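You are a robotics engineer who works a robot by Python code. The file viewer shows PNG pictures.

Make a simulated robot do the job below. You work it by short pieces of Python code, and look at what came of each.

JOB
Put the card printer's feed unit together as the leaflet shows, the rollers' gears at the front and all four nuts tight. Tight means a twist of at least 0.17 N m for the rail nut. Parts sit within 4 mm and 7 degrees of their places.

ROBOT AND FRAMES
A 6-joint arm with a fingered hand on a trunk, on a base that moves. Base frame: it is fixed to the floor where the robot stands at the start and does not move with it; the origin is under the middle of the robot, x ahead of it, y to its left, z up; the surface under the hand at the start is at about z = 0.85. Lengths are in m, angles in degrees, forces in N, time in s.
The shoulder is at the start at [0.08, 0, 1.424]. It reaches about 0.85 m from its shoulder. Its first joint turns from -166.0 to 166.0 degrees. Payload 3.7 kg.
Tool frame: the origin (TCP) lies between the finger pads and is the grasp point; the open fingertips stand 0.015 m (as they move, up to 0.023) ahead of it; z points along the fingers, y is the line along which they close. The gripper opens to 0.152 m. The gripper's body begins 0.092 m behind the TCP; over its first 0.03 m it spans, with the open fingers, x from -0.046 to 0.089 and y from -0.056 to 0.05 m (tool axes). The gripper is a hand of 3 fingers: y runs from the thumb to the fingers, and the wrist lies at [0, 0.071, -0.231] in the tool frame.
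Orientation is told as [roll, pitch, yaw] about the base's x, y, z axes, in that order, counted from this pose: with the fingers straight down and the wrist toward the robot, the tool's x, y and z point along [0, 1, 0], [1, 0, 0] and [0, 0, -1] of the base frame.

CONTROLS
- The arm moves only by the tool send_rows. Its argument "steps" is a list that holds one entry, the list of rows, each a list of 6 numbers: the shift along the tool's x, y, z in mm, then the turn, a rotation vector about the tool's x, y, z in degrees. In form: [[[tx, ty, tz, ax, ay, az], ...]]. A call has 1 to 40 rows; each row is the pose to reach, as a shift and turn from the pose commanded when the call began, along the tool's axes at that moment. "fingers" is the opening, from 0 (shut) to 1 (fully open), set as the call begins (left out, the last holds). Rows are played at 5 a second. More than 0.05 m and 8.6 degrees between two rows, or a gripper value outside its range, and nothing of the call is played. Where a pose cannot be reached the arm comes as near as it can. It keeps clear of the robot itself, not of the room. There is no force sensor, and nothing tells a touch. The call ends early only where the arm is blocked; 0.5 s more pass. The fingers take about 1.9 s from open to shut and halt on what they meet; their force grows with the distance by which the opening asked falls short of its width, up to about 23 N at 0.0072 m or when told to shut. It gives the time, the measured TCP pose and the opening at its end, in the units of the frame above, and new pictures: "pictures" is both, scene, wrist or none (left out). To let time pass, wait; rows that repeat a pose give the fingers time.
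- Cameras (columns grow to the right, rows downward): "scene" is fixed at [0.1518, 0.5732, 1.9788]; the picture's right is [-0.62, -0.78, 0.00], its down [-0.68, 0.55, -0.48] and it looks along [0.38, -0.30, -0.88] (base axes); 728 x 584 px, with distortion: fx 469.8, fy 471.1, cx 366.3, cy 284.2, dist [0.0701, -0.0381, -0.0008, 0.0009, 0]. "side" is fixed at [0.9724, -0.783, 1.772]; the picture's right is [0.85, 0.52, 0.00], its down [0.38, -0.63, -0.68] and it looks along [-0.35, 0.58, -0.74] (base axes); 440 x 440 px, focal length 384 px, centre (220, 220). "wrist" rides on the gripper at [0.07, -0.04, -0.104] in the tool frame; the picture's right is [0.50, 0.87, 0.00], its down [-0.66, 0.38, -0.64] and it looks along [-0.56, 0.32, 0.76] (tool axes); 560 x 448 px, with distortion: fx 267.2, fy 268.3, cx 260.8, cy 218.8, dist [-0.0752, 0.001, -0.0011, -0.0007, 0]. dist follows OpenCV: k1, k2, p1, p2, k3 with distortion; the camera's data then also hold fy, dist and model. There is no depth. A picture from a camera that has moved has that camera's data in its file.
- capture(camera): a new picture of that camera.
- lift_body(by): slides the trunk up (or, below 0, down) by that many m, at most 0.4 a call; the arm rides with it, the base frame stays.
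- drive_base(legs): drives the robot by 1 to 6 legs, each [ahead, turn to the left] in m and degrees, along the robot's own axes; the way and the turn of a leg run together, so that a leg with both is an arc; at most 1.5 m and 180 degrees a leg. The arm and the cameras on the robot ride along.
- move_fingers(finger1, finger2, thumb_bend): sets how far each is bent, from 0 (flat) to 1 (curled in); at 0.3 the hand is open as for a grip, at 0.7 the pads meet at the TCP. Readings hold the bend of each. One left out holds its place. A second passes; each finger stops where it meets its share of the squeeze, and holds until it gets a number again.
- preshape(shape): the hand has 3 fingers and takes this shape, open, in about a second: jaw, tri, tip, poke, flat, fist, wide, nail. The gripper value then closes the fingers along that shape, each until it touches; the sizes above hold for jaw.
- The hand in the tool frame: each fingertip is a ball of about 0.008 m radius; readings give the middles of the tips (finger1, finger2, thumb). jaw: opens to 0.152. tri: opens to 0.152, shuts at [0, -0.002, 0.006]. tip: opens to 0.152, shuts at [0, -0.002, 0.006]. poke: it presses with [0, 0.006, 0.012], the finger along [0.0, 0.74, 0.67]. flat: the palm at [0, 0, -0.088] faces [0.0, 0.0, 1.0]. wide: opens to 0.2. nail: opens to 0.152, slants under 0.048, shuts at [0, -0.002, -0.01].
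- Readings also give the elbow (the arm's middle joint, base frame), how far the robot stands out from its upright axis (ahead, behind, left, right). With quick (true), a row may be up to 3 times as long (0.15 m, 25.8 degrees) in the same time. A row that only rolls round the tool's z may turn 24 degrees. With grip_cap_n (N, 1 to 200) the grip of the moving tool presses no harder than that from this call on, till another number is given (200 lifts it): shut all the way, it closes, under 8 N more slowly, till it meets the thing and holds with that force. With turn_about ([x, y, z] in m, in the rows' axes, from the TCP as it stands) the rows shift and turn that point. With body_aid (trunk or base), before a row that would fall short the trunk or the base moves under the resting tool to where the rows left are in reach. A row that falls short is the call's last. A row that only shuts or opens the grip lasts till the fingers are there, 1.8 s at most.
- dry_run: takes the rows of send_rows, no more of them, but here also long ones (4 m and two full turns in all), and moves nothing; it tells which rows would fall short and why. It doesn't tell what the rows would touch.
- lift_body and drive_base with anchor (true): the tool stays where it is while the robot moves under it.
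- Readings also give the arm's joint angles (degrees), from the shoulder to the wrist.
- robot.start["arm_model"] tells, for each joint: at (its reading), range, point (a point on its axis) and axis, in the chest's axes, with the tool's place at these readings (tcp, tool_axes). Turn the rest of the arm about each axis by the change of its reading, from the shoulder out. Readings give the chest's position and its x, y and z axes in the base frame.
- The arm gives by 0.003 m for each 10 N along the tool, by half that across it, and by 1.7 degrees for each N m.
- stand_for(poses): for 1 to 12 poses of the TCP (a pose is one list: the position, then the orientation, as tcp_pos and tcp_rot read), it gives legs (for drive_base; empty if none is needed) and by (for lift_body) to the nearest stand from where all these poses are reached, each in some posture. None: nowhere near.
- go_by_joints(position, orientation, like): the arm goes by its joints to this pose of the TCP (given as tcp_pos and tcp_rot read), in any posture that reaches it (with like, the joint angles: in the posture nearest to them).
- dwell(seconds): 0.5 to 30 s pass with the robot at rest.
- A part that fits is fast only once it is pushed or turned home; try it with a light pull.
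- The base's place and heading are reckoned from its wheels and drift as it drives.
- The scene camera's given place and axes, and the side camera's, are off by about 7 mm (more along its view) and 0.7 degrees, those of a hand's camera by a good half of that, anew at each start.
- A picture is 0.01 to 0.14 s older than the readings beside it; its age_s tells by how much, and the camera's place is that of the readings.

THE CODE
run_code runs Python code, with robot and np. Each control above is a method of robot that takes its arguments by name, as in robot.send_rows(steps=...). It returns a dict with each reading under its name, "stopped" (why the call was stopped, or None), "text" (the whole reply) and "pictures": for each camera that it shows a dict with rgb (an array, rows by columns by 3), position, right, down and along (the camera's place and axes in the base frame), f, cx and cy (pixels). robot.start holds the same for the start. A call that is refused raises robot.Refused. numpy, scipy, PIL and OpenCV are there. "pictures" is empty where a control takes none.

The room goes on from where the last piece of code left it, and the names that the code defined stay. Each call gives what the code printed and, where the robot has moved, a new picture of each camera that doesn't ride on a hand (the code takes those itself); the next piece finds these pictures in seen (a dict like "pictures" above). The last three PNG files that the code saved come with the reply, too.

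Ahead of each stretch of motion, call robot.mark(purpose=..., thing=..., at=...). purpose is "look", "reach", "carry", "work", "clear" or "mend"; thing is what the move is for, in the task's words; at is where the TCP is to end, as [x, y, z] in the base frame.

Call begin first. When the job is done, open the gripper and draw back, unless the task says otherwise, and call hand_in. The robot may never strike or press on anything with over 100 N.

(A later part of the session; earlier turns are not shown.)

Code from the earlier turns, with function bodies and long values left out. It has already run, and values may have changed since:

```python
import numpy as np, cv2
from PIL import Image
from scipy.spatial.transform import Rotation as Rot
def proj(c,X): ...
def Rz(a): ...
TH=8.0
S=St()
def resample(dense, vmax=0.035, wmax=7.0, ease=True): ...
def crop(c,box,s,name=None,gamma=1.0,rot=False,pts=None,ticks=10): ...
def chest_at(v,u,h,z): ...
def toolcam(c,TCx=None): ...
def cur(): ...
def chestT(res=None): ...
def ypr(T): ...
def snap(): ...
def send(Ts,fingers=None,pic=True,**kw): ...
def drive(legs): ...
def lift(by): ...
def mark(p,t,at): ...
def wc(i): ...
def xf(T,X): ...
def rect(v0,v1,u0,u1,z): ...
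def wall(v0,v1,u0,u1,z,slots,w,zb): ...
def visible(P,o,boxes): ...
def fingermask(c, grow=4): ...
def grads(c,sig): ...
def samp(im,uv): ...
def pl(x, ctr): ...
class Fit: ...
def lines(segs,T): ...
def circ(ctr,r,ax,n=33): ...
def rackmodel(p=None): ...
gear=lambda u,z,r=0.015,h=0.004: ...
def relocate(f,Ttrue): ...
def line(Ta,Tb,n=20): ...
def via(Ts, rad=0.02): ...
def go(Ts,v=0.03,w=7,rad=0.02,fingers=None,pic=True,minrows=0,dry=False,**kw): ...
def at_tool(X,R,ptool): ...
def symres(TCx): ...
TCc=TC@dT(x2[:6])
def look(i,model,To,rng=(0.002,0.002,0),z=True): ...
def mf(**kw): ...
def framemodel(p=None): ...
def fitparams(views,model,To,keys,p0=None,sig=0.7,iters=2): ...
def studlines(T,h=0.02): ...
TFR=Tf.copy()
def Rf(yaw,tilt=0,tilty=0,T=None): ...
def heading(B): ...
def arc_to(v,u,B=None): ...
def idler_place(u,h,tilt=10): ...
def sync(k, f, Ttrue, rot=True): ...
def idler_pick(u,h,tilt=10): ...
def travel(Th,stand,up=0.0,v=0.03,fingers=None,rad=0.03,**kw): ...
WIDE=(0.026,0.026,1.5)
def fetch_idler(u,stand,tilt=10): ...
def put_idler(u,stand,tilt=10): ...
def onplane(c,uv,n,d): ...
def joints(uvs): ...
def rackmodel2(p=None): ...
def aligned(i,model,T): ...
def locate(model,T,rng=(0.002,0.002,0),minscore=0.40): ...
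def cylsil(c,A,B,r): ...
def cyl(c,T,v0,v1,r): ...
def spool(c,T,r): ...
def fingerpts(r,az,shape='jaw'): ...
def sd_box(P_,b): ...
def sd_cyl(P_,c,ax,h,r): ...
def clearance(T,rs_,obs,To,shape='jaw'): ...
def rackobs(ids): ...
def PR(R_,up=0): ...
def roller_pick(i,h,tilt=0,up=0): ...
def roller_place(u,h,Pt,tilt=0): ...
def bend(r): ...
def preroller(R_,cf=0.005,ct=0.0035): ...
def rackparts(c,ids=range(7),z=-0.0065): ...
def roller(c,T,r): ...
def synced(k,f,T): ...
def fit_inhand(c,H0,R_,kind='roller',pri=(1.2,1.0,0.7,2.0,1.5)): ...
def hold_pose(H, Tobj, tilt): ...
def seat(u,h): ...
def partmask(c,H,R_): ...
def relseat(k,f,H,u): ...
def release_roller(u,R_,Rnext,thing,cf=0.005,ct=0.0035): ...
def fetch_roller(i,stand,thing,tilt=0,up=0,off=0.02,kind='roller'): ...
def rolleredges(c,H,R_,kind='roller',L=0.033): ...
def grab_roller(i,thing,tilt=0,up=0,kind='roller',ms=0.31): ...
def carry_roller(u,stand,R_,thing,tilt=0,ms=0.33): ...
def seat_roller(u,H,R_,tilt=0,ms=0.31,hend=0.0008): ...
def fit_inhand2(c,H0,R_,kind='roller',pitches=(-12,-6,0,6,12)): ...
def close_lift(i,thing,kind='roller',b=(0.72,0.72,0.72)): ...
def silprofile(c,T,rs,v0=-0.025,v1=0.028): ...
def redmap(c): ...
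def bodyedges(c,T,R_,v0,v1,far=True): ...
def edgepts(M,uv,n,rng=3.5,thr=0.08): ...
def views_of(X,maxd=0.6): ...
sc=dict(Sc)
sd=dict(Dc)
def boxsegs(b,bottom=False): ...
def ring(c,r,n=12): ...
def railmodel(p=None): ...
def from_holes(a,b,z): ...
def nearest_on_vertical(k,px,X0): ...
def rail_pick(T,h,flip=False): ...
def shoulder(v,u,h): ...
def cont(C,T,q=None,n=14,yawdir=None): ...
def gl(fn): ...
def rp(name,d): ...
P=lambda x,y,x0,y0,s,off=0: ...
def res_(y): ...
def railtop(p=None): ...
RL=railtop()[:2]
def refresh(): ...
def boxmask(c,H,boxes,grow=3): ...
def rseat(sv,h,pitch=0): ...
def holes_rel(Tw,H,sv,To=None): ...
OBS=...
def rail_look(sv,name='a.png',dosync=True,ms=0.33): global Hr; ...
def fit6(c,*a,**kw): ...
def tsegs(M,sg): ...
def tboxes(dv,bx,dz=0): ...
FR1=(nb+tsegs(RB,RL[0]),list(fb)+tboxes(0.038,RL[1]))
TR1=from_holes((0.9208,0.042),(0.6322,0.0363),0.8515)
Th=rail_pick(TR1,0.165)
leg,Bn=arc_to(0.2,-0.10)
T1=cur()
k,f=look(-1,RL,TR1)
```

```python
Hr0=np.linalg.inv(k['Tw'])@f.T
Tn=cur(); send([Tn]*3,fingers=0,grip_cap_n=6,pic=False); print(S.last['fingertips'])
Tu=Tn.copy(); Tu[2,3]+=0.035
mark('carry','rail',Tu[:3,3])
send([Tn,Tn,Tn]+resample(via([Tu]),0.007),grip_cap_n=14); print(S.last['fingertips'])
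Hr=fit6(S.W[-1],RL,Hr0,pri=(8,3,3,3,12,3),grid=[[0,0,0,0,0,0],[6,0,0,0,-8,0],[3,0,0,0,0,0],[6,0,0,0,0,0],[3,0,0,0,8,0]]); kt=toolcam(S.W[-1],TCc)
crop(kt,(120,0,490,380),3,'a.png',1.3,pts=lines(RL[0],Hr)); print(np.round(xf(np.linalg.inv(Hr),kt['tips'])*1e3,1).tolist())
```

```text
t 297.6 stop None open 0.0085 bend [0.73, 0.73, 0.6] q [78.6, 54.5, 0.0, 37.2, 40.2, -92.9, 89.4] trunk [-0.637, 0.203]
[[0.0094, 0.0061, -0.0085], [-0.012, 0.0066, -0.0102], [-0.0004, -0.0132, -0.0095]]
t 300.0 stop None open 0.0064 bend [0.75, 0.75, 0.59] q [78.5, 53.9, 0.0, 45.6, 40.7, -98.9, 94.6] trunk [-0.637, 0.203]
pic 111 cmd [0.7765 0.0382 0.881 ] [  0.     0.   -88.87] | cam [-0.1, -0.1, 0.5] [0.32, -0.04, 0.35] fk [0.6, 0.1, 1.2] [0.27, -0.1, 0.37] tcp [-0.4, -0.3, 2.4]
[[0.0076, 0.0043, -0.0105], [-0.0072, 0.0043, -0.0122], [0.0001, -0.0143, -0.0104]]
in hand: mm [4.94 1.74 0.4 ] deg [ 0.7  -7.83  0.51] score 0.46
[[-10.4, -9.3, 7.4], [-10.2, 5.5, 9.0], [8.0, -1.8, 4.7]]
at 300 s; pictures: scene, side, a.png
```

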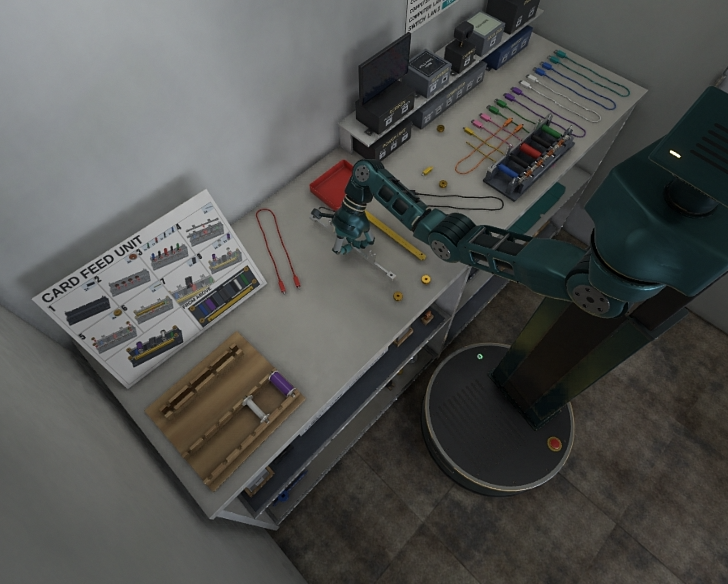

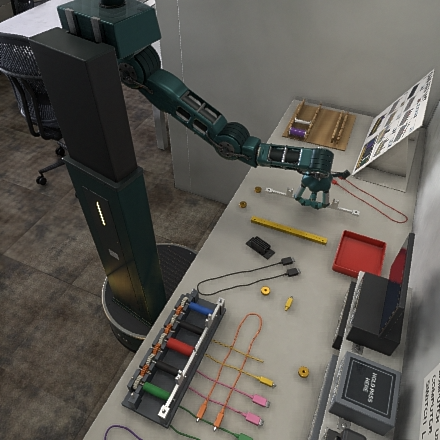

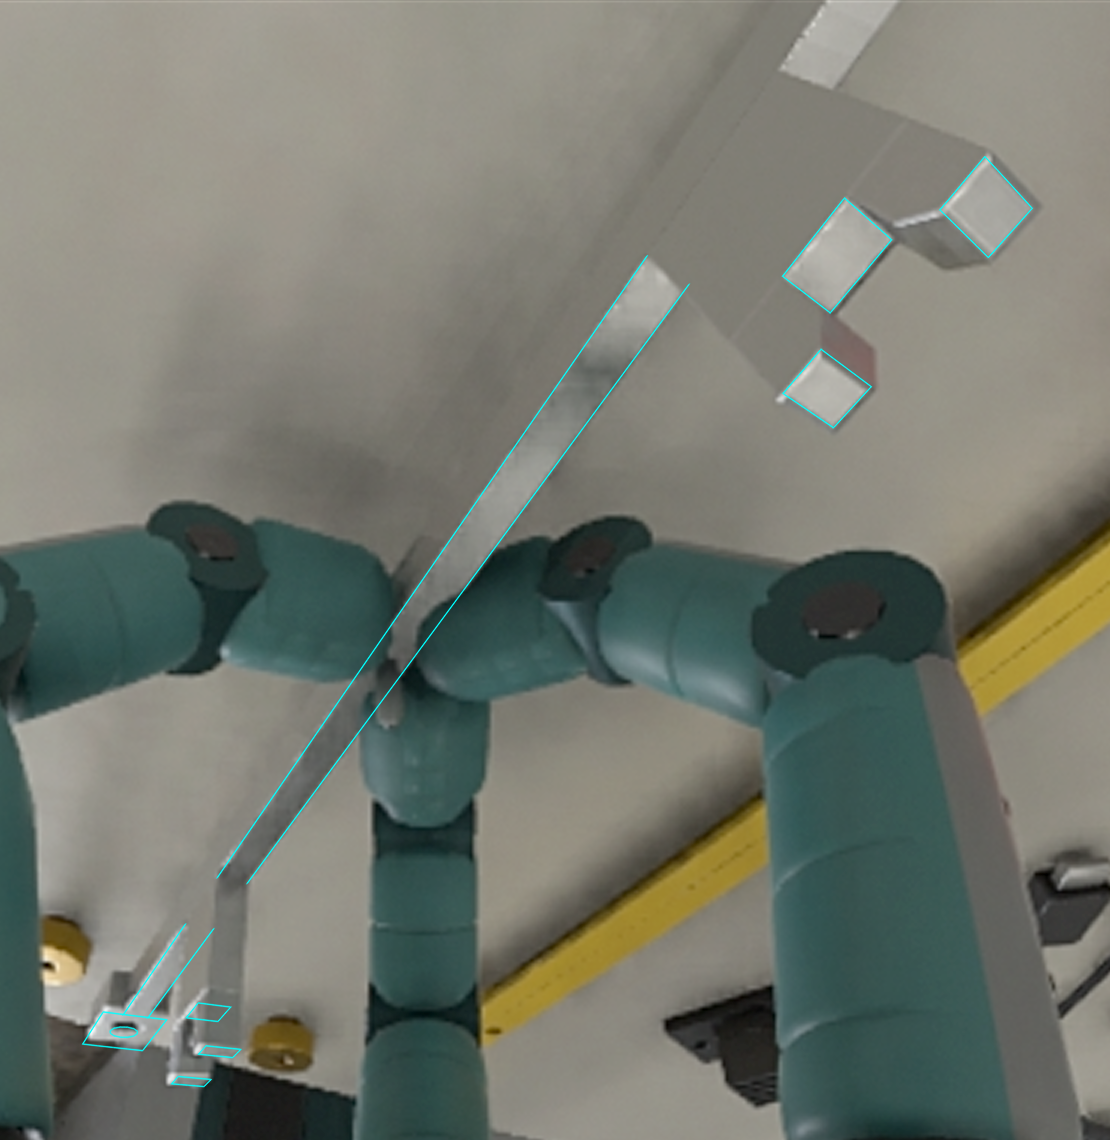

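```python
OBS+=[('backrail',b) for b in tboxes(0.038,RL[1])]+[('backpin',np.array([0.038,0,0.0145]),2,0.0065,0.002)]
for h in (0.06,0.01,0.007):
    T=rseat(-1,h)@np.linalg.inv(Hr); print(ypr(T),cont(chest_at(0.14,-0.45,84,S.zc+0.07),T),clearance(T,(0.008,0.008,0.015),OBS,TFR,'nail'),clearance(T,(0.02,0.02,0.02),OBS,TFR,'nail'))
mark('carry','rail',(rseat(-1,0.007)@np.linalg.inv(Hr))[:3,3])
lift(0.07)
travel(rseat(-1,0.06)@np.linalg.inv(Hr),(0.14,-0.45),up=0.012,v=0.02,w=5)
Hr=fit6(S.W[-1],RL,Hr); boxmask(S.W[-1],Hr,RL[1])
k,f=look(-1,FR1,TFR,WIDE); holes_rel(k['Tw'],Hr,-1,f.T)
crop(k,(0,0,560,448),3,'a.png',1.4,pts=lines(FR1[0],f.T)+studlines(f.T)+lines(RL[0],k['Tw']@Hr));
```

```text
[   0.36   -7.68 -181.29] ([113, 29, 98, 14, -97, 158], 0.0) {'f1': ('gear', 50.8), 'f2': ('gear', 50.4), 'th': ('gear', 49.9)} {'f1': ('idler', 53.2), 'f2': ('gear', 52.6), 'th': ('roller', 50.1)}
[   0.36   -7.68 -181.29] ([113, 26, 92, 14, -89, 156], 0.0) {'f1': ('gear', 1.9), 'f2': ('gear', 0.8), 'th': ('roller', 0.8)} {'f1': ('idler', 4.3), 'f2': ('idler', 5.5), 'th': ('roller', 0.2)}
[   0.36   -7.68 -181.29] ([113, 26, 92, 14, -88, 156], 0.0) {'f1': ('gear', -0.9), 'f2': ('gear', -2.1), 'th': ('roller', -2.2)} {'f1': ('idler', 1.6), 'f2': ('idler', 2.8), 'th': ('roller', -2.8)}
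t 301.5 stop None open 0.0064 bend [0.75, 0.75, 0.59] q [78.6, 53.9, 0.0, 45.9, 40.7, -99.1, 94.7] trunk [-0.707, 0.133]
leg [-0.353  4.244] heading 82.0
ik worst 0.0000 min [  79.   29.   49.   14. -102.   97.] max [111.  53.  99.  41. -98. 158.] end [111.  29.  99.  14. -98. 158.]
t 306.1 stop None open 0.0063 bend [0.75, 0.75, 0.59] q [110.8, 29.7, 0.0, 98.1, 14.4, -98.3, 157.9] trunk [-0.707, 0.133]
t 308.6 stop None open 0.0063 bend [0.75, 0.75, 0.59] q [110.7, 29.7, 0.0, 98.1, 14.4, -98.4, 157.8] trunk [-0.705, 0.135]
base [ 0.141  -0.4487  0.    ] 81.76 [0.1973, -0.3756, 91.2]
pic 112 cmd [ 0.5636 -0.5776  0.9586] [   0.36   -7.68 -181.5 ] | cam [-1.2, -1.5, -0.1] [0.29, -0.01, 0.38] fk [-0.5, -1.9, 3.7] [0.17, -0.05, 0.5] tcp [-2.5, -2.0, 2.0]
in hand: mm [ 0.71 -0.53  1.54] deg [-1.21  1.18  0.49] score 0.564
fit 0.625 median 0.192 dv,du mm [ 3.9 -2.4] yaw 0.1 dz [0.] n [241]
hole bottoms rel studs: left [-3.2  1.  59.8] right [ 0.1  1.1 65.6] roll 1.4
at 309 s; pictures: scene, side, a.png
```

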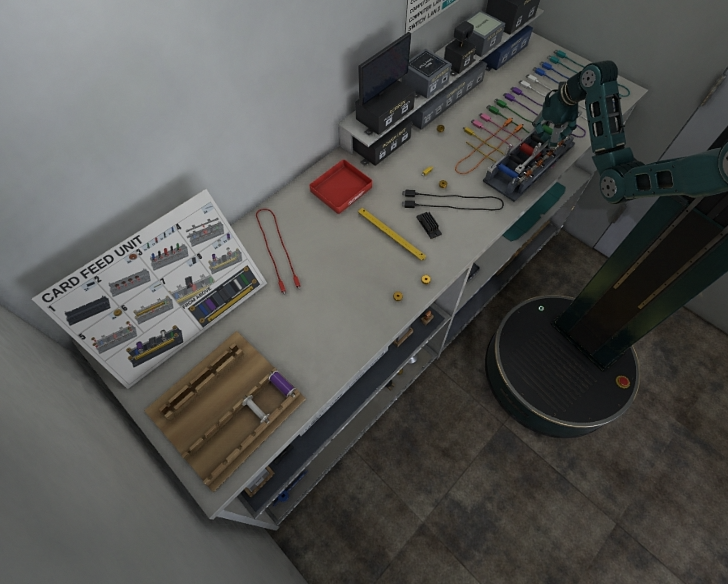

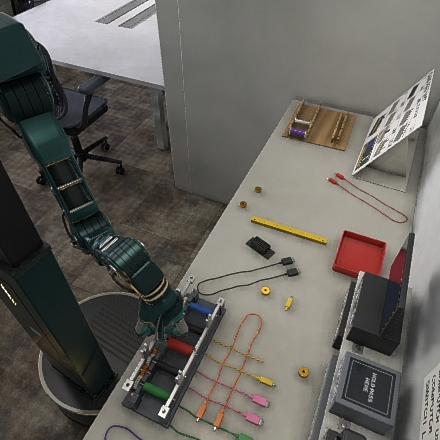

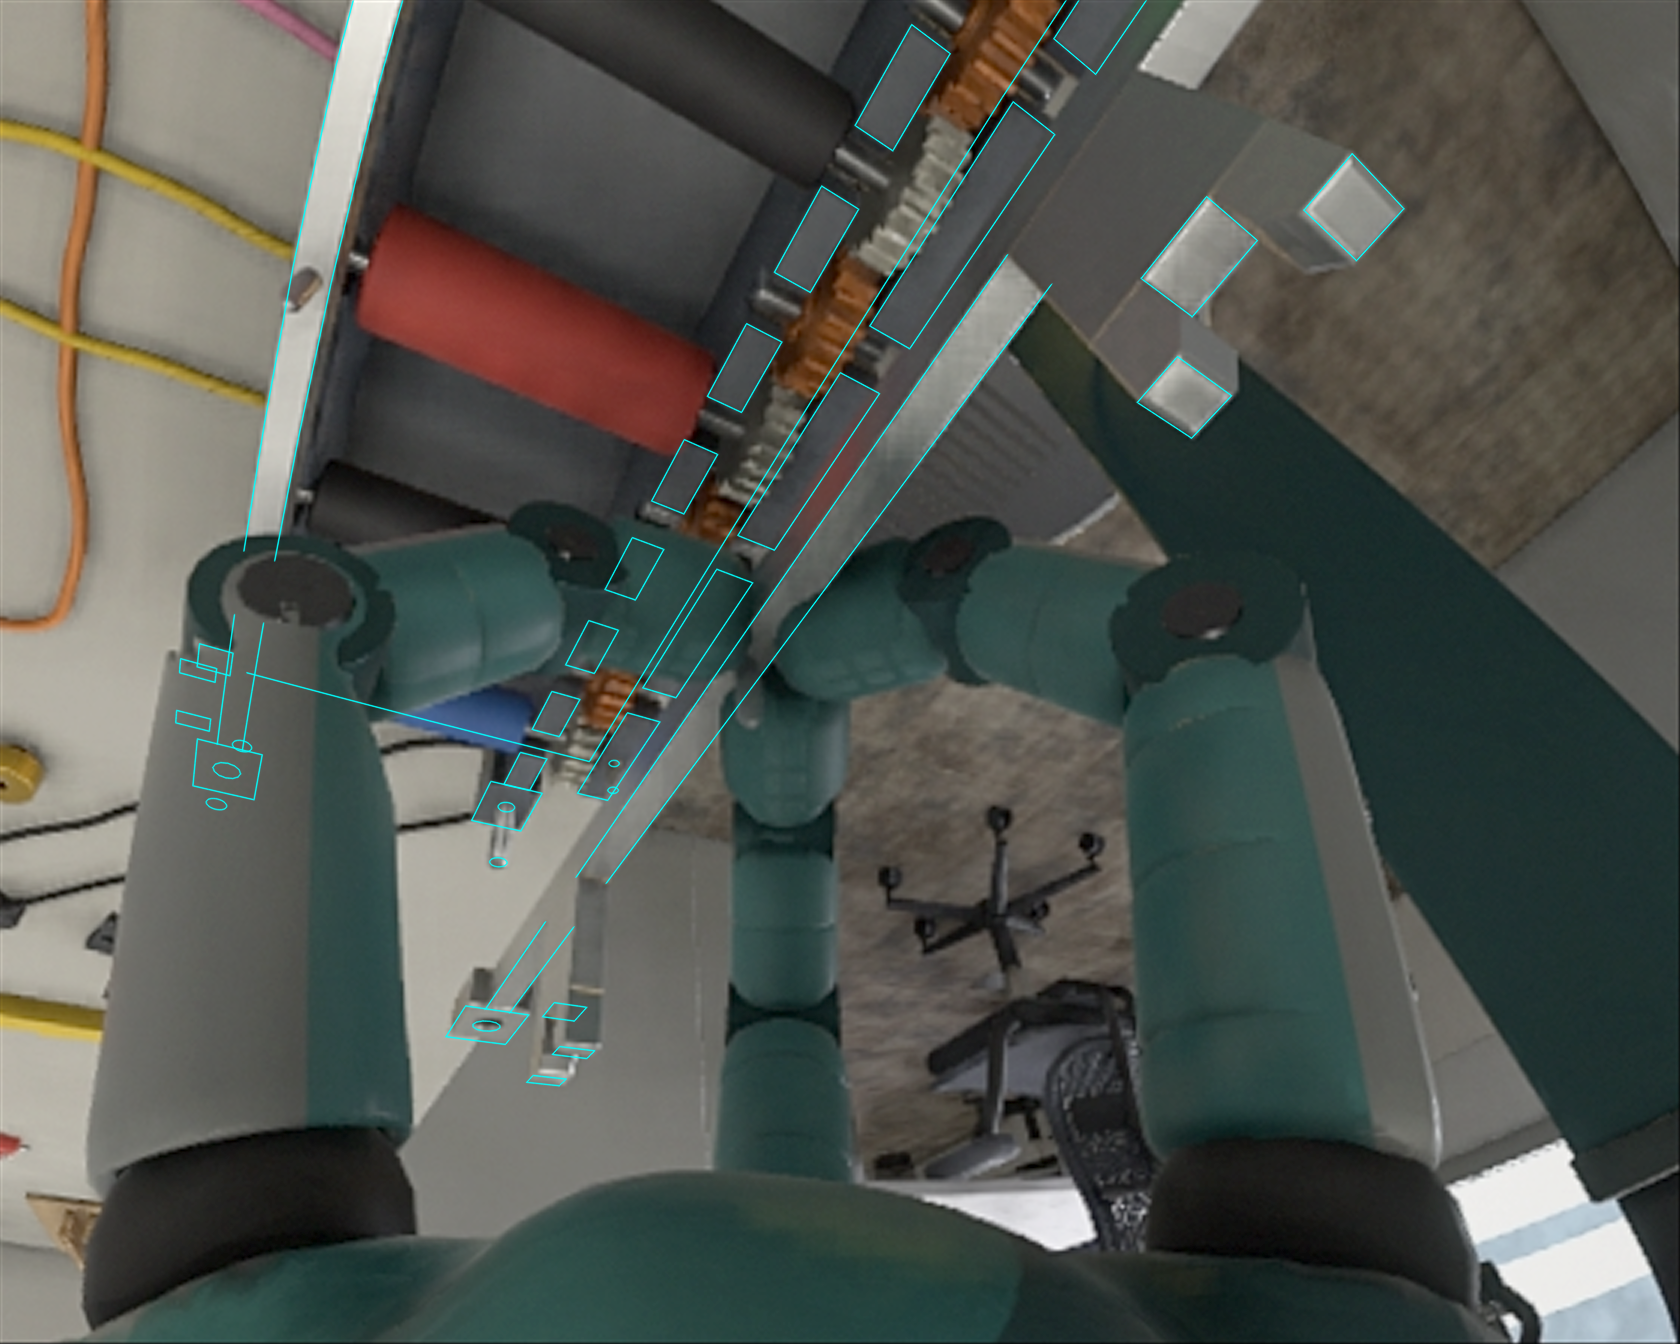

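```python
def fixz():
    z=1.3465-(S.last['trunk travel left (down, up)'][0]+0.707); dz=z-S.zc
    if abs(dz)>0.0012: S.zc=z; S.rel=S.rel.copy(); S.rel[2,3]+=dz; print('trunk moved',round(dz*1e3,1))
fixz(); snap(); boxmask(S.W[-1],Hr,RL[1])
k,f=look(-1,FR1,TFR,WIDE); sync(k,f,TFR)
FRx=FR1
def rail_look(sv,name='a.png'):
    global Hr
    Hr=fit6(S.W[-1],RL,Hr,sigs=(1.3,0.7)); boxmask(S.W[-1],Hr,RL[1])
    k,f=look(-1,FRx,TFR); e=holes_rel(k['Tw'],Hr,sv,f.T); k2=synced(k,f,TFR)
    L=[xf(TFR,circ((sv*0.038,0.145,z),0.003,2)) for z in (0,0.02)]+[xf(k2['Tw']@Hr,circ((0,0.145,z),0.0035,2)) for z in (0,0.0083)]
    uv=proj(k2,xf(TFR,[sv*0.038,0.145,0.018])); box=(uv[0]-25,uv[1]-30,uv[0]+25,uv[1]+30)
    a=np.hstack([crop(k2,box,12,None,1.2)[:715,:598],crop(k2,box,12,None,1.2,pts=L)[:715,:598]])
    b=crop(k2,(90,0,490,358),2,None,1.4,pts=lines(FRx[0],TFR)+lines(RL[0],k2['Tw']@Hr))[:715]
    Image.fromarray(np.hstack([a,b])).save(name); return k,f,e
go([rseat(-1,0.04)@np.linalg.inv(Hr),rseat(-1,0.0255)@np.linalg.inv(Hr)],v=0.008,w=3,rad=0.005)
k,f,e=rail_look(-1)
```

```text
trunk moved -2.0
pic 113 cmd [ 0.5636 -0.5776  0.9566] [   0.36   -7.68 -181.5 ] | cam [-1.2, -1.5, 1.9] [0.29, -0.01, 0.38] fk [-0.5, -1.9, 3.7] [0.17, -0.05, 0.5] tcp [-2.5, -2.0, 4.0]
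fit 0.622 median 0.191 dv,du mm [ 3.9 -2.4] yaw 0.1 dz [-1.3] n [242]
base [ 0.1374 -0.4454  0.    ] 81.66 object seen higher by mm -1.3
sync shift mm [-0.6 -1.2  3.2] [ 0.23 -0.03  0.44]
ik worst 0.0000 min [111.  26.  94.  15. -98. 157.] max [112.  29.  98.  16. -91. 158.] end [112.  26.  94.  16. -91. 157.]
t 310.0 stop None open 0.0066 bend [0.75, 0.75, 0.59] q [111.5, 26.4, 0.0, 94.5, 15.6, -90.8, 156.5] trunk [-0.705, 0.135]
pic 114 cmd [ 0.5625 -0.5767  0.9223] [  -0.86   -6.5  -181.63] | cam [-1.8, -1.0, -0.9] [0.02, 0.18, -0.03] fk [-0.0, -0.2, -0.5] [-0.07, 0.19, 0.03] tcp [-2.1, 0.6, -0.6]
in hand: mm [ 0.16 -0.03  0.28] deg [-0.16 -0.16 -0.03] score 0.618
fit 0.571 median 0.256 dv,du mm [0.9 1.2] yaw -0.02 dz [-0.] n [206]
hole bottoms rel studs: left [-0.4 -1.9 24.5] right [-0.4 -1.9 26.2] roll -0.2
at 310 s; pictures: scene, side, a.png
```

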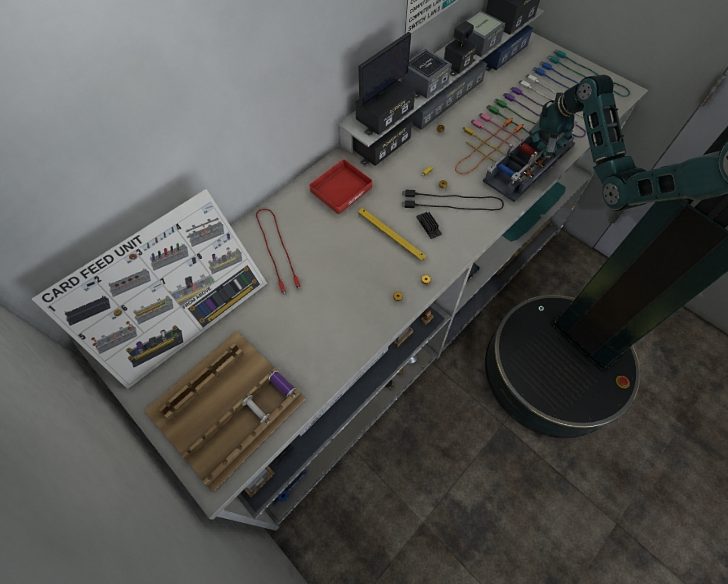

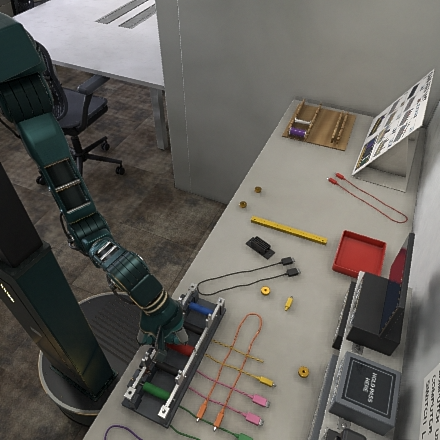

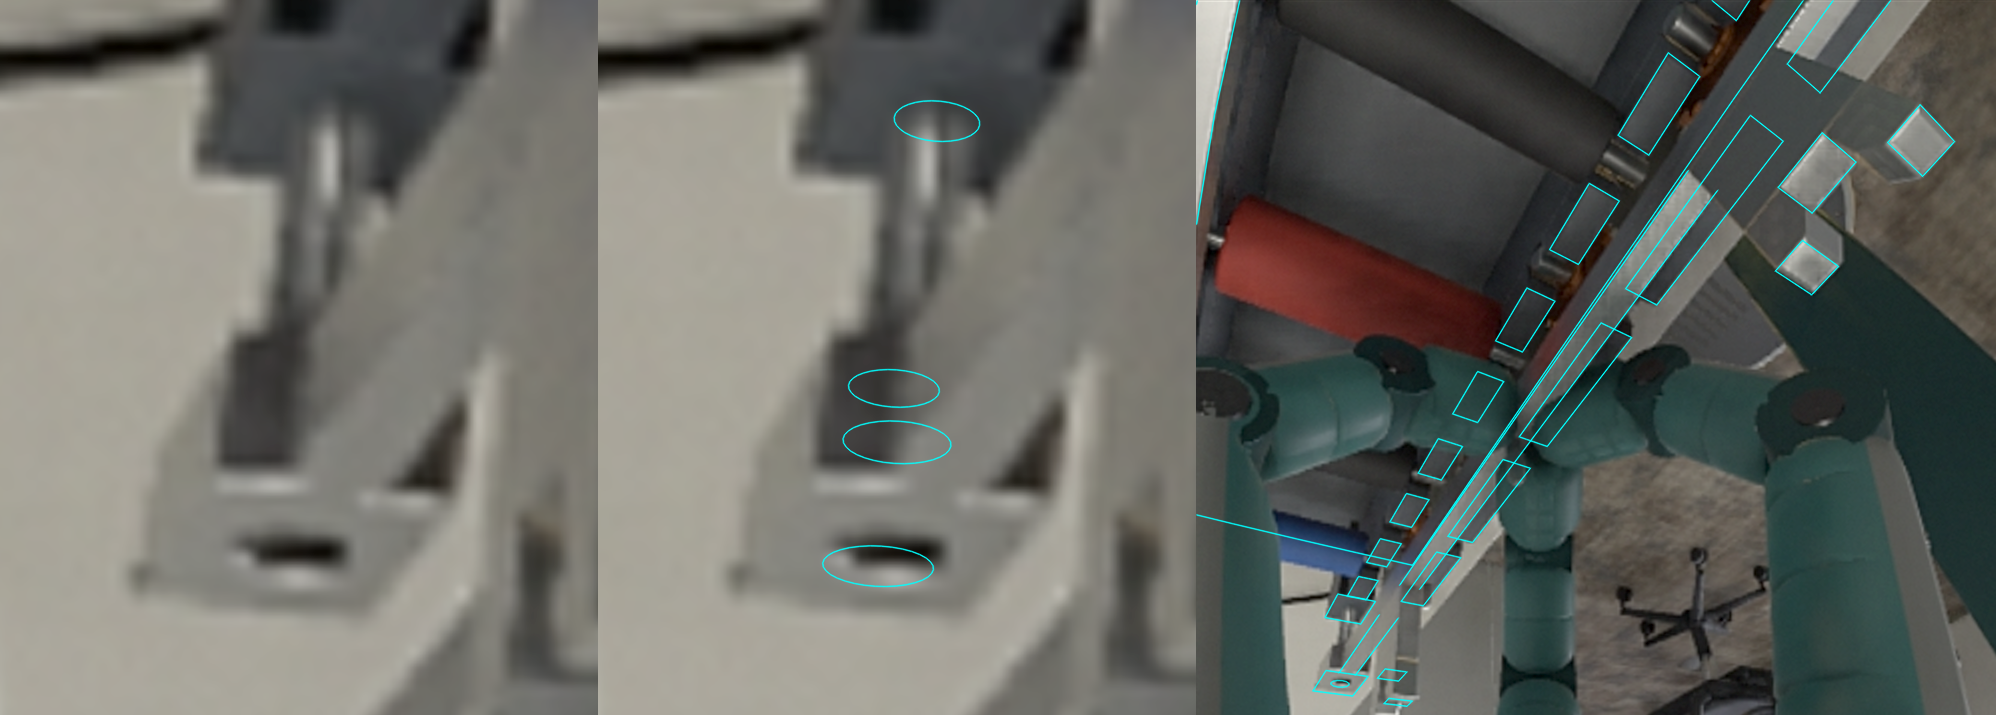

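```python
Tn=cur(); T1=Tn.copy(); T1[:3,3]+=TFR[:3,:3]@np.array([0.0005,0.0016,-0.002]); T2=T1.copy(); T2[2,3]-=0.0095
go([T1,T2],v=0.003,rad=0.001)
k,f,e=rail_look(-1); print(S.last['fingertips'])
```

```text
ik worst 0.0000 min [111.  26.  93.  16. -91. 156.] max [111.  26.  94.  16. -89. 157.] end [111.  26.  93.  16. -89. 156.]
t 311.7 stop None open 0.0065 bend [0.75, 0.75, 0.59] q [111.2, 25.8, 0.0, 93.1, 15.5, -88.7, 156.2] trunk [-0.705, 0.135]
pic 115 cmd [ 0.563  -0.5751  0.9108] [  -0.86   -6.5  -181.63] | cam [-1.9, -1.6, -1.3] [-0.04, 0.2, -0.02] fk [0.3, -1.6, 0.7] [-0.18, 0.19, 0.04] tcp [1.2, -0.9, -0.0]
in hand: mm [0.6  0.38 1.09] deg [-0.29 -0.01 -0.38] score 0.644
fit 0.548 median 0.239 dv,du mm [0.6 1.3] yaw 0.04 dz [-0.4] n [225]
hole bottoms rel studs: left [ 2.7  0.  13.9] right [ 0.5  0.  17.2] roll -0.3
[[0.0061, 0.0035, -0.0097], [-0.0072, 0.0043, -0.0122], [0.0001, -0.0143, -0.0104]]
at 312 s; pictures: scene, side, a.png
```

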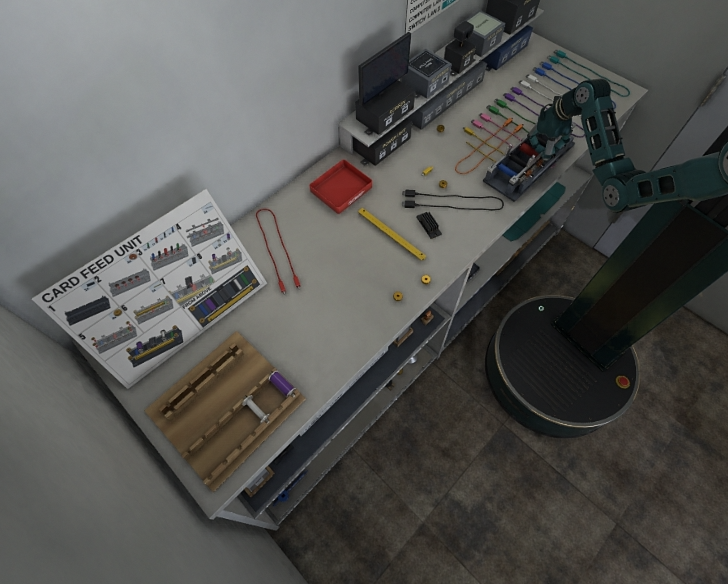

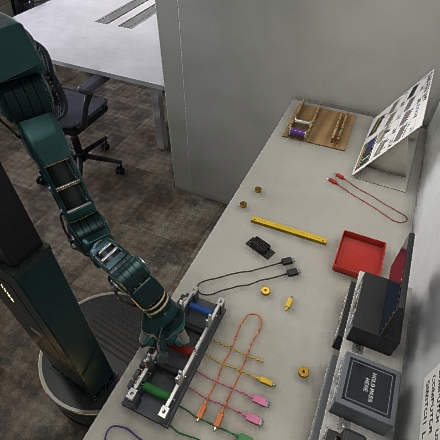

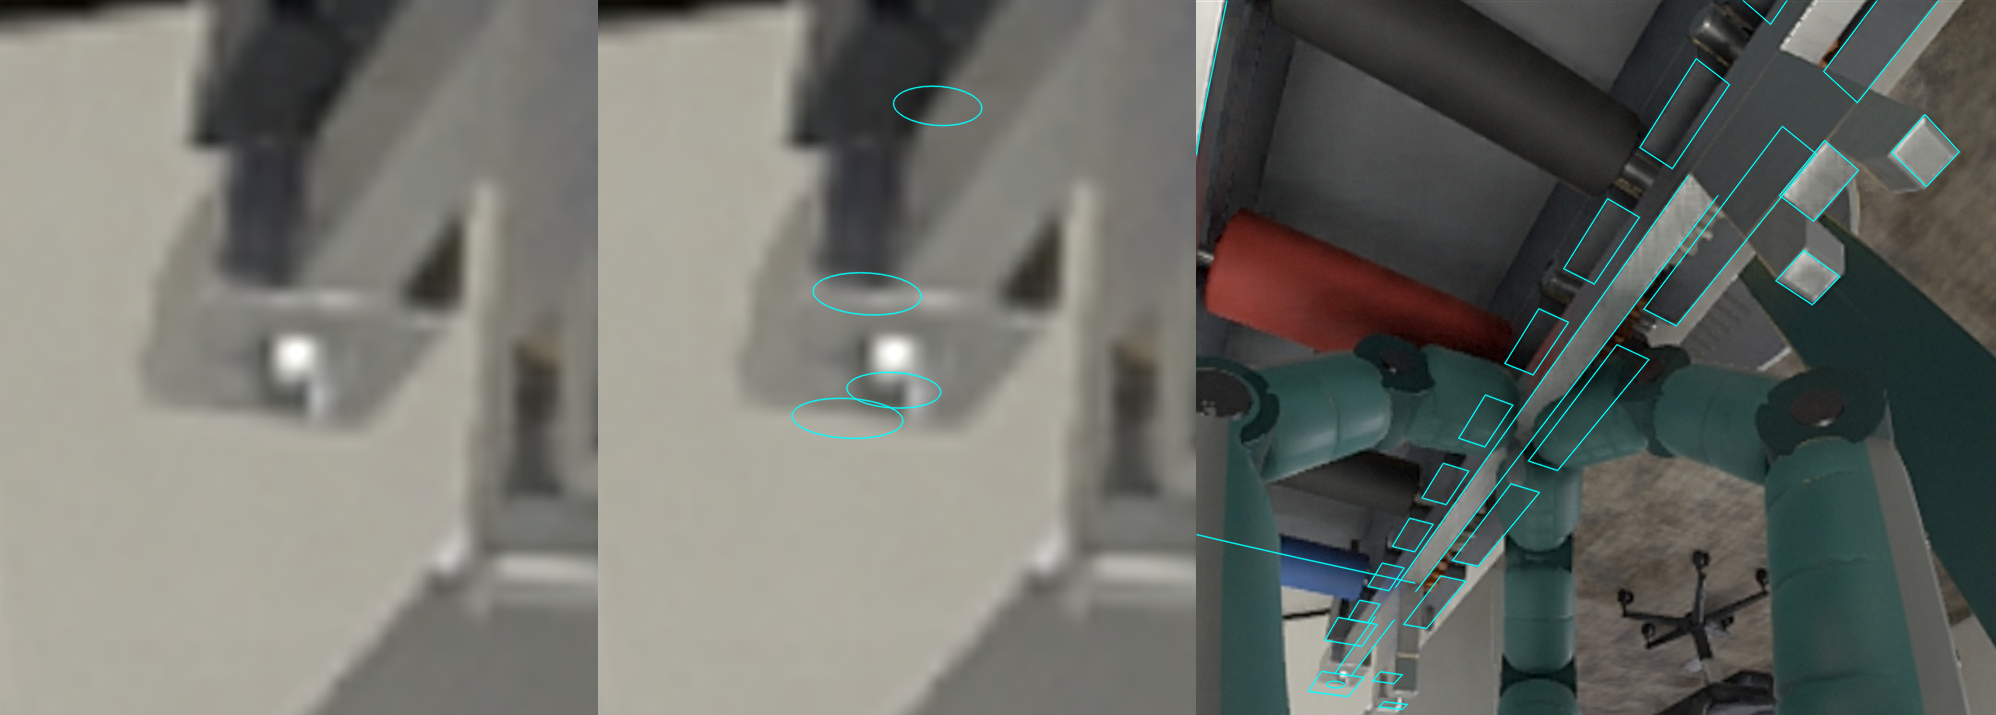

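```python
snap(); c_=S.W[-1]
H114=fit6(S.W[114],RL,Hr,sigs=(1.3,0.7),grid=[[0,0,0,0,0,0],[-0.6,-0.4,-1.1,0.3,0,0.4]])
Hn=fit6(c_,RL,H114,pri=(3,2,3,5,6,3),sigs=(1.3,0.7),grid=[[0,0,0,a_,0,0] for a_ in (-1,-1.5,-2,-2.5)])
boxmask(c_,Hn,RL[1]); k,f=look(-1,FRx,TFR); e=holes_rel(k['Tw'],Hn,-1,f.T); k2=synced(k,f,TFR)
a=crop(k2,(135,300,215,380),11,None,1.2,pts=lines(RL[0],k2['Tw']@Hn)); b=crop(k2,(320,0,490,170),880/170,None,1.2,pts=lines(RL[0],k2['Tw']@Hn))
Image.fromarray(np.hstack([a[:879],b[:879]])).save('a.png')
sd['rgb']=robot.capture(camera='side')['pictures']['side']['rgb']; sc['rgb']=robot.capture(camera='scene')['pictures']['scene']['rgb']
a=crop(sd,(112,370,182,430),13,None,1.3); b=crop(sd,(112,370,182,430),13,None,1.3,pts=lines(RL[0],k2['Tw']@Hn)+lines(RL[0],rseat(1,0))+studlines(TFR))
Image.fromarray(np.hstack([a,b])).save('b.png')
```

```text
pic 116 cmd [ 0.563  -0.5751  0.9108] [  -0.86   -6.5  -181.63] | cam [-1.9, -1.6, -1.3] [-0.04, 0.2, -0.02] fk [0.3, -1.6, 0.7] [-0.18, 0.19, 0.04] tcp [1.2, -0.9, -0.0]
in hand: mm [-0.57 -0.36 -1.01] deg [0.3  0.04 0.37] score 0.627
in hand: mm [-0.38 -0.51 -0.8 ] deg [-1.58 -0.06  0.29] score 0.66
fit 0.554 median 0.241 dv,du mm [0.6 1.3] yaw 0.04 dz [-0.4] n [218]
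hole bottoms rel studs: left [ 0.1 -0.9  8.9] right [ 1.2 -0.8 18.6] roll -0.3
at 312 s; pictures: a.png, b.png
```

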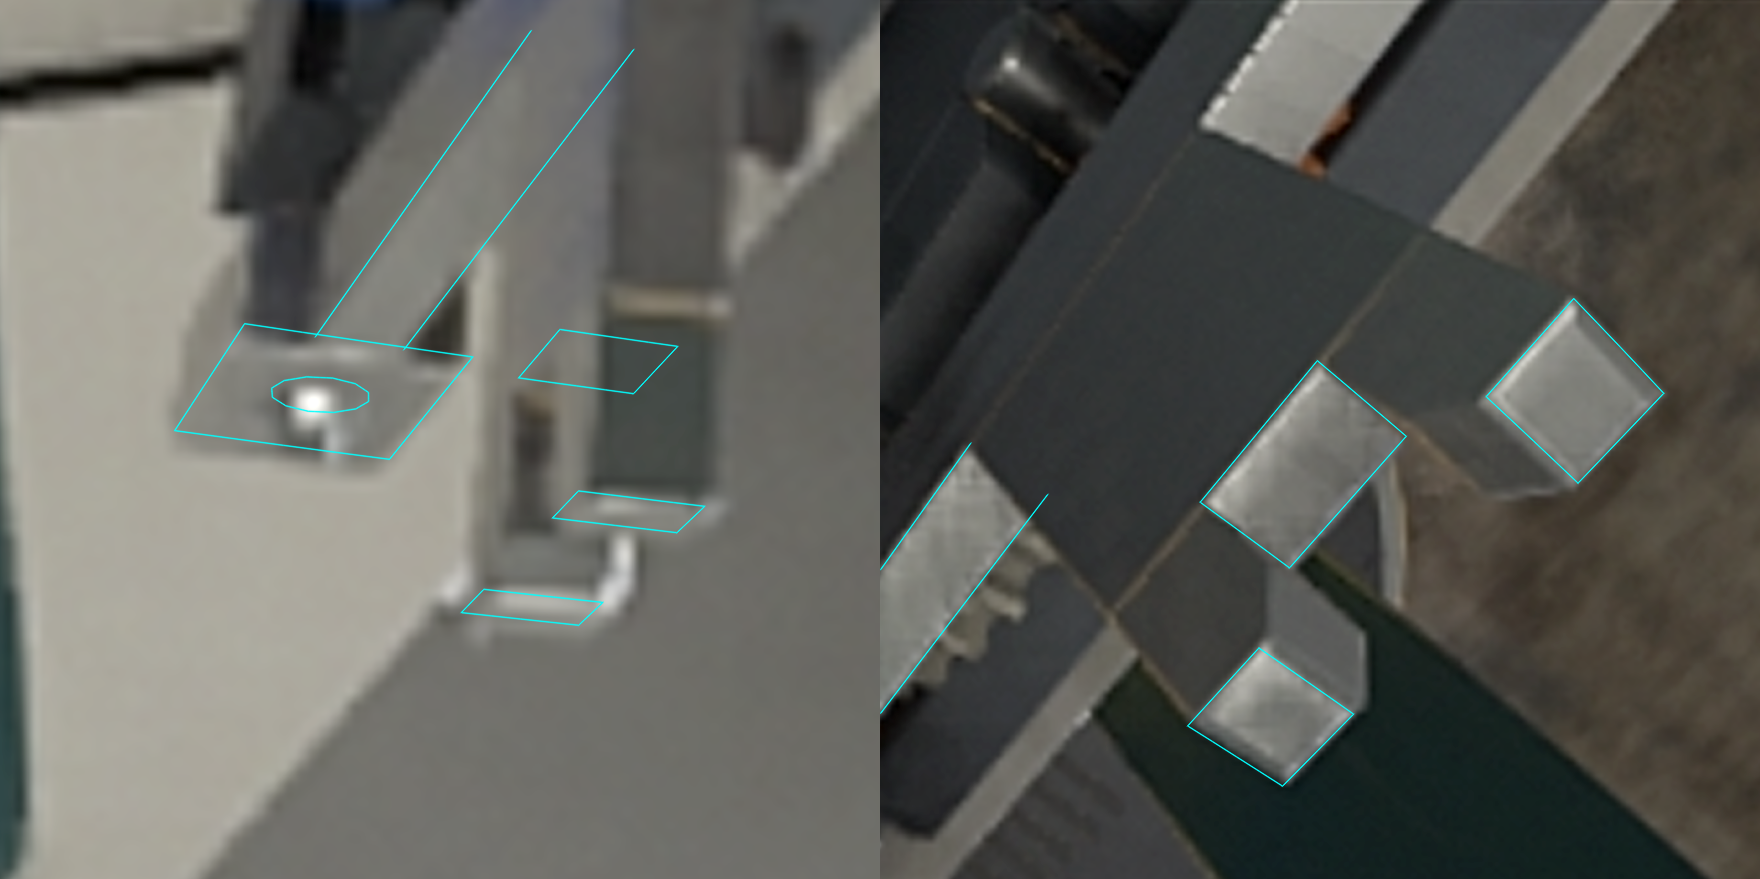

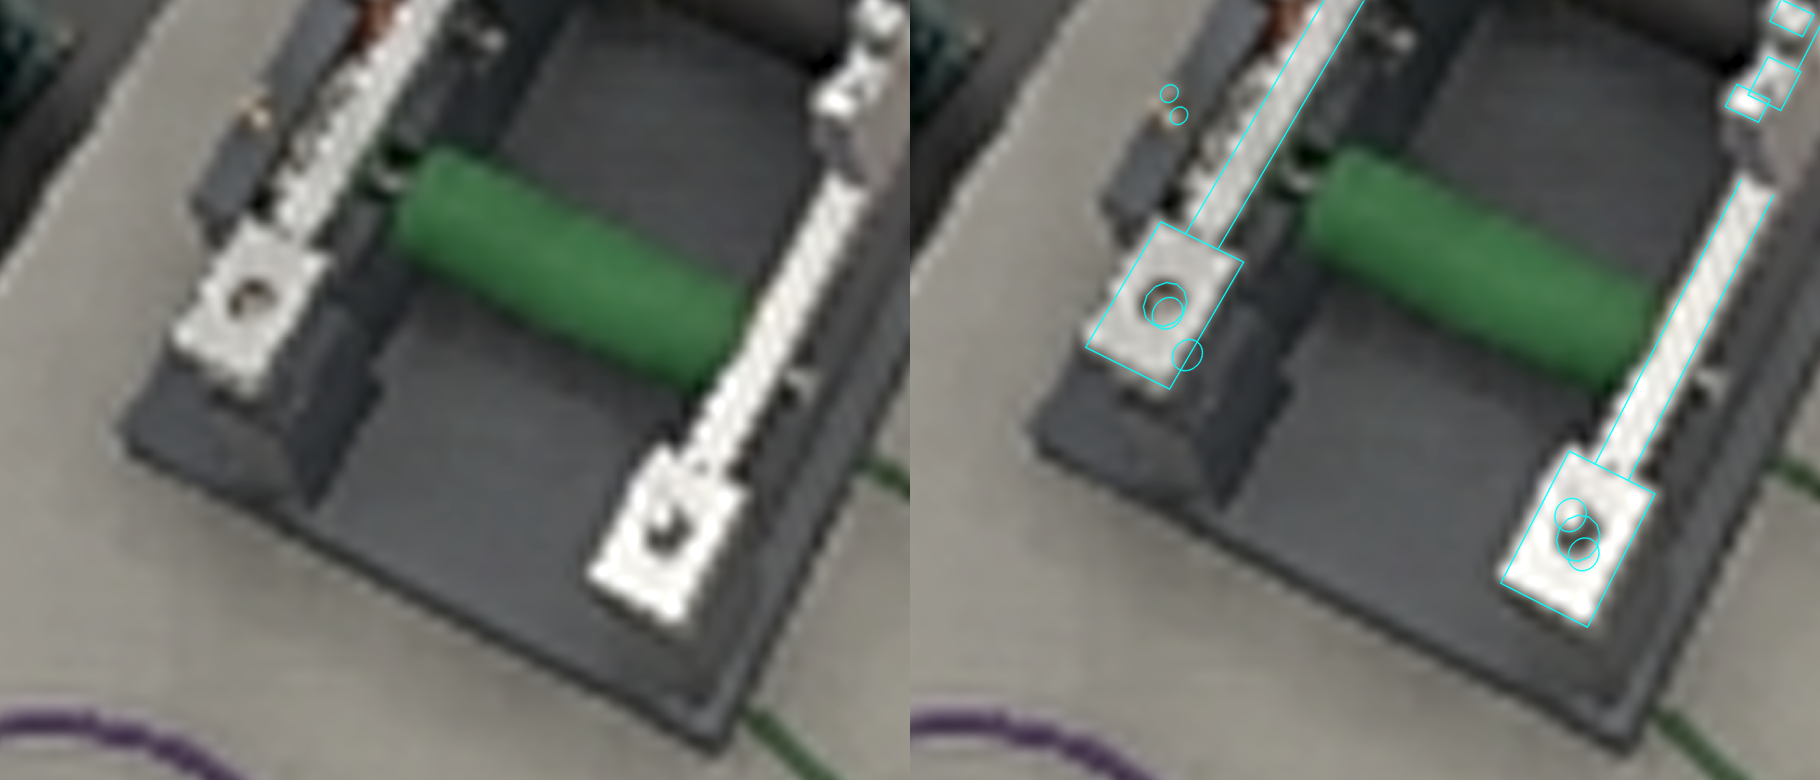

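```python
Hr=Hn.copy()
def about(T,Pw,Rw): 
    M=np.eye(4); M[:3,:3]=Rw; M[:3,3]=Pw-Rw@Pw; return M@T
Pl=xf(TFR,[-0.038,0.145,0.012]); Rfr=TFR[:3,:3]
T1=about(cur(),Pl,Rz(-0.34)); T1[:3,3]+=Rfr@np.array([0,0.0005,0])
T2=about(T1,Pl,Rot.from_rotvec(np.radians(1.3)*Rfr[:,0]).as_matrix())
mark('carry','rail',T2[:3,3])
send([T1]+resample([T1,T2],0.0015,0.5,ease=False))
Hr=fit6(S.W[-1],RL,Hr,pri=(3,2,3,5,6,3),sigs=(1.3,0.7),grid=[[0,0,0,a_,0,0] for a_ in (0.5,0,-0.5,-1,-1.5)])
k,f,e=rail_look(-1)
```

```text
t 312.8 stop None open 0.0065 bend [0.75, 0.75, 0.59] q [111.8, 25.8, 0.0, 92.2, 16.5, -88.4, 156.6] trunk [-0.705, 0.135]
pic 117 cmd [ 0.5622 -0.5744  0.9076] [  -2.17   -6.52 -181.82] | cam [-0.6, -1.7, -0.1] [0.05, 0.05, -0.2] fk [0.0, -1.3, 0.1] [-0.08, 0.18, -0.15] tcp [-1.1, -1.2, -0.4]
in hand: mm [ 0.03 -0.21 -0.11] deg [-2.37 -0.16  0.62] score 0.649
in hand: mm [-0.02 -0.03 -0.01] deg [-0.06  0.1   0.04] score 0.642
fit 0.527 median 0.219 dv,du mm [0.1 1.9] yaw 0.15 dz [0.4] n [226]
hole bottoms rel studs: left [-0.3 -1.   2.2] right [ 0.9 -0.6 17.2] roll -0.2
at 313 s; pictures: scene, side, a.png
```

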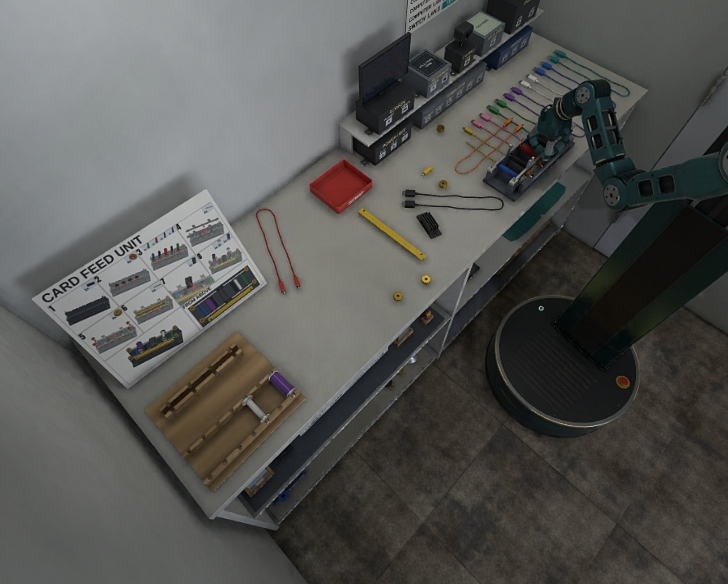

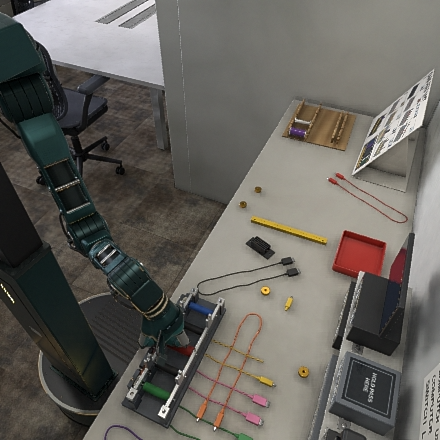

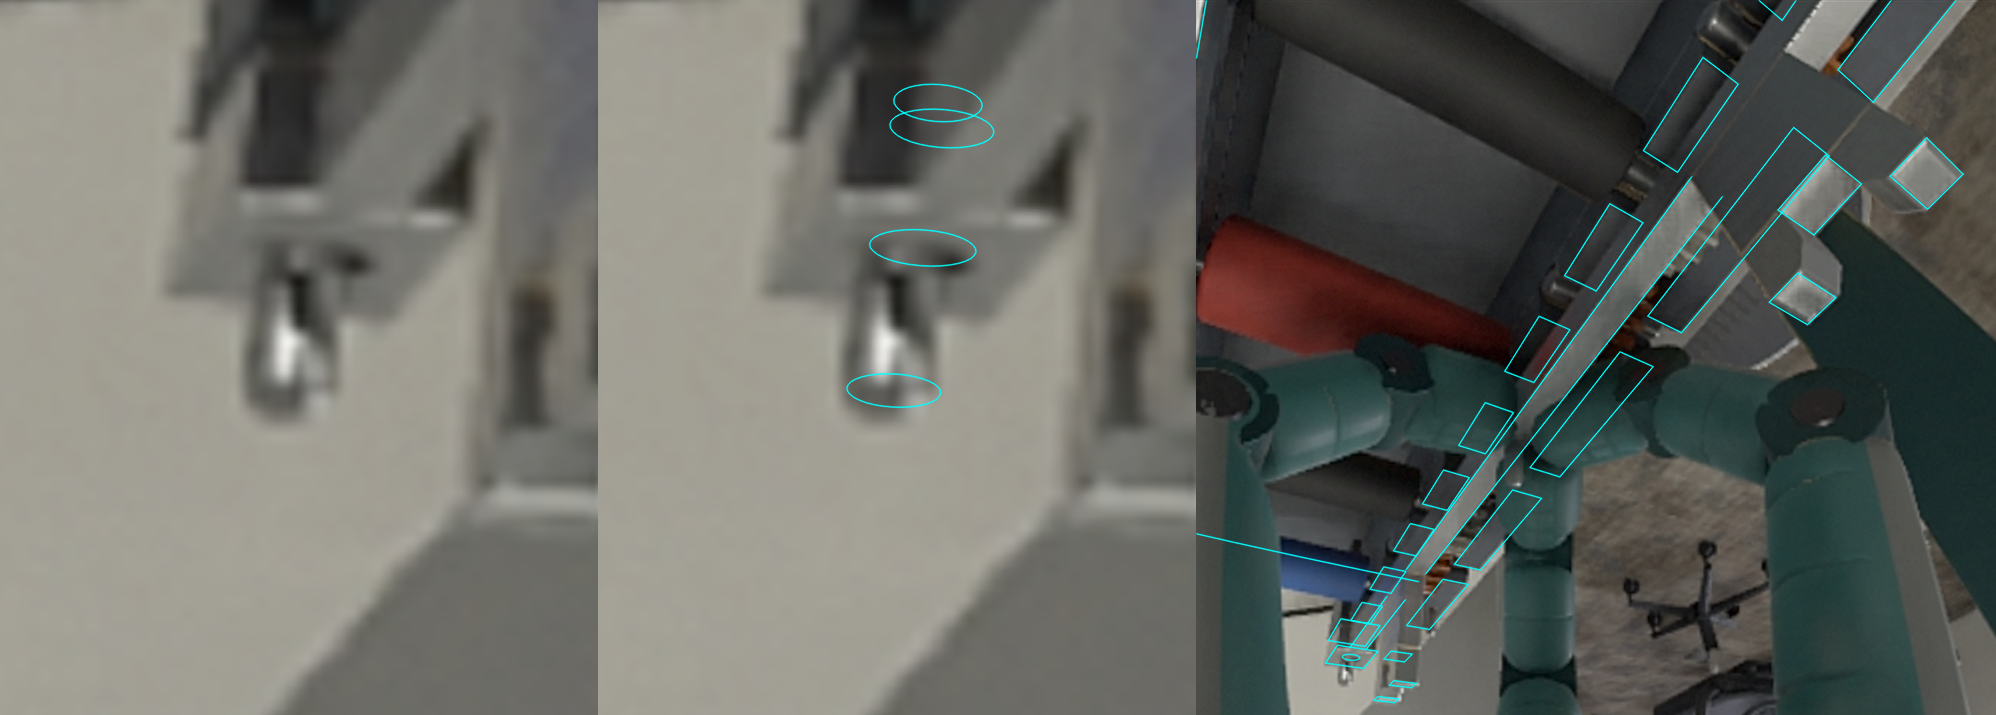

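```python
Pr=xf(TFR,[-0.038,-0.145,0.019])
T1=about(cur(),Pr,Rot.from_rotvec(np.radians(2.0)*Rfr[:,0]).as_matrix()); T2=T1.copy(); T2[2,3]+=0.003
print(ypr(T2),cont(chestT(),T2) if False else '')
mark('mend','rail',T2[:3,3])
go([T1,T2],v=0.002,w=0.7,rad=0.001)
Hr=fit6(S.W[-1],RL,Hr,pri=(3,2,3,5,6,3),sigs=(1.3,0.7),grid=[[0,0,0,a_,0,0] for a_ in (1,0.5,0,-0.5,-1,-1.5)])
k,f,e=rail_look(-1)
```

```text
[  -4.18   -6.54 -181.59] 
ik worst 0.0000 min [112.  26.  92.  17. -90. 157.] max [113.  27.  92.  19. -89. 157.] end [113.  27.  92.  19. -90. 157.]
t 314.5 stop None open 0.0065 bend [0.75, 0.75, 0.59] q [112.9, 26.8, 0.0, 92.2, 18.7, -90.3, 157.1] trunk [-0.705, 0.135]
pic 118 cmd [ 0.5622 -0.574   0.9157] [  -4.18   -6.54 -181.59] | cam [-0.0, -1.6, -2.2] [0.08, -0.0, -0.05] fk [-0.5, -0.6, 0.0] [-0.16, 0.05, -0.12] tcp [-0.8, -0.3, -0.4]
in hand: mm [ 0.02 -0.09 -0.03] deg [ 0.79  0.3  -0.06] score 0.642
in hand: mm [0.03 0.02 0.01] deg [ 0.02  0.02 -0.04] score 0.638
fit 0.553 median 0.185 dv,du mm [0.1 1.6] yaw -0.1 dz [-0.2] n [180]
hole bottoms rel studs: left [-1.1 -0.4 17.6] right [ 1.3 -0.4 18. ] roll 0.0
at 314 s; pictures: scene, side, a.png
```

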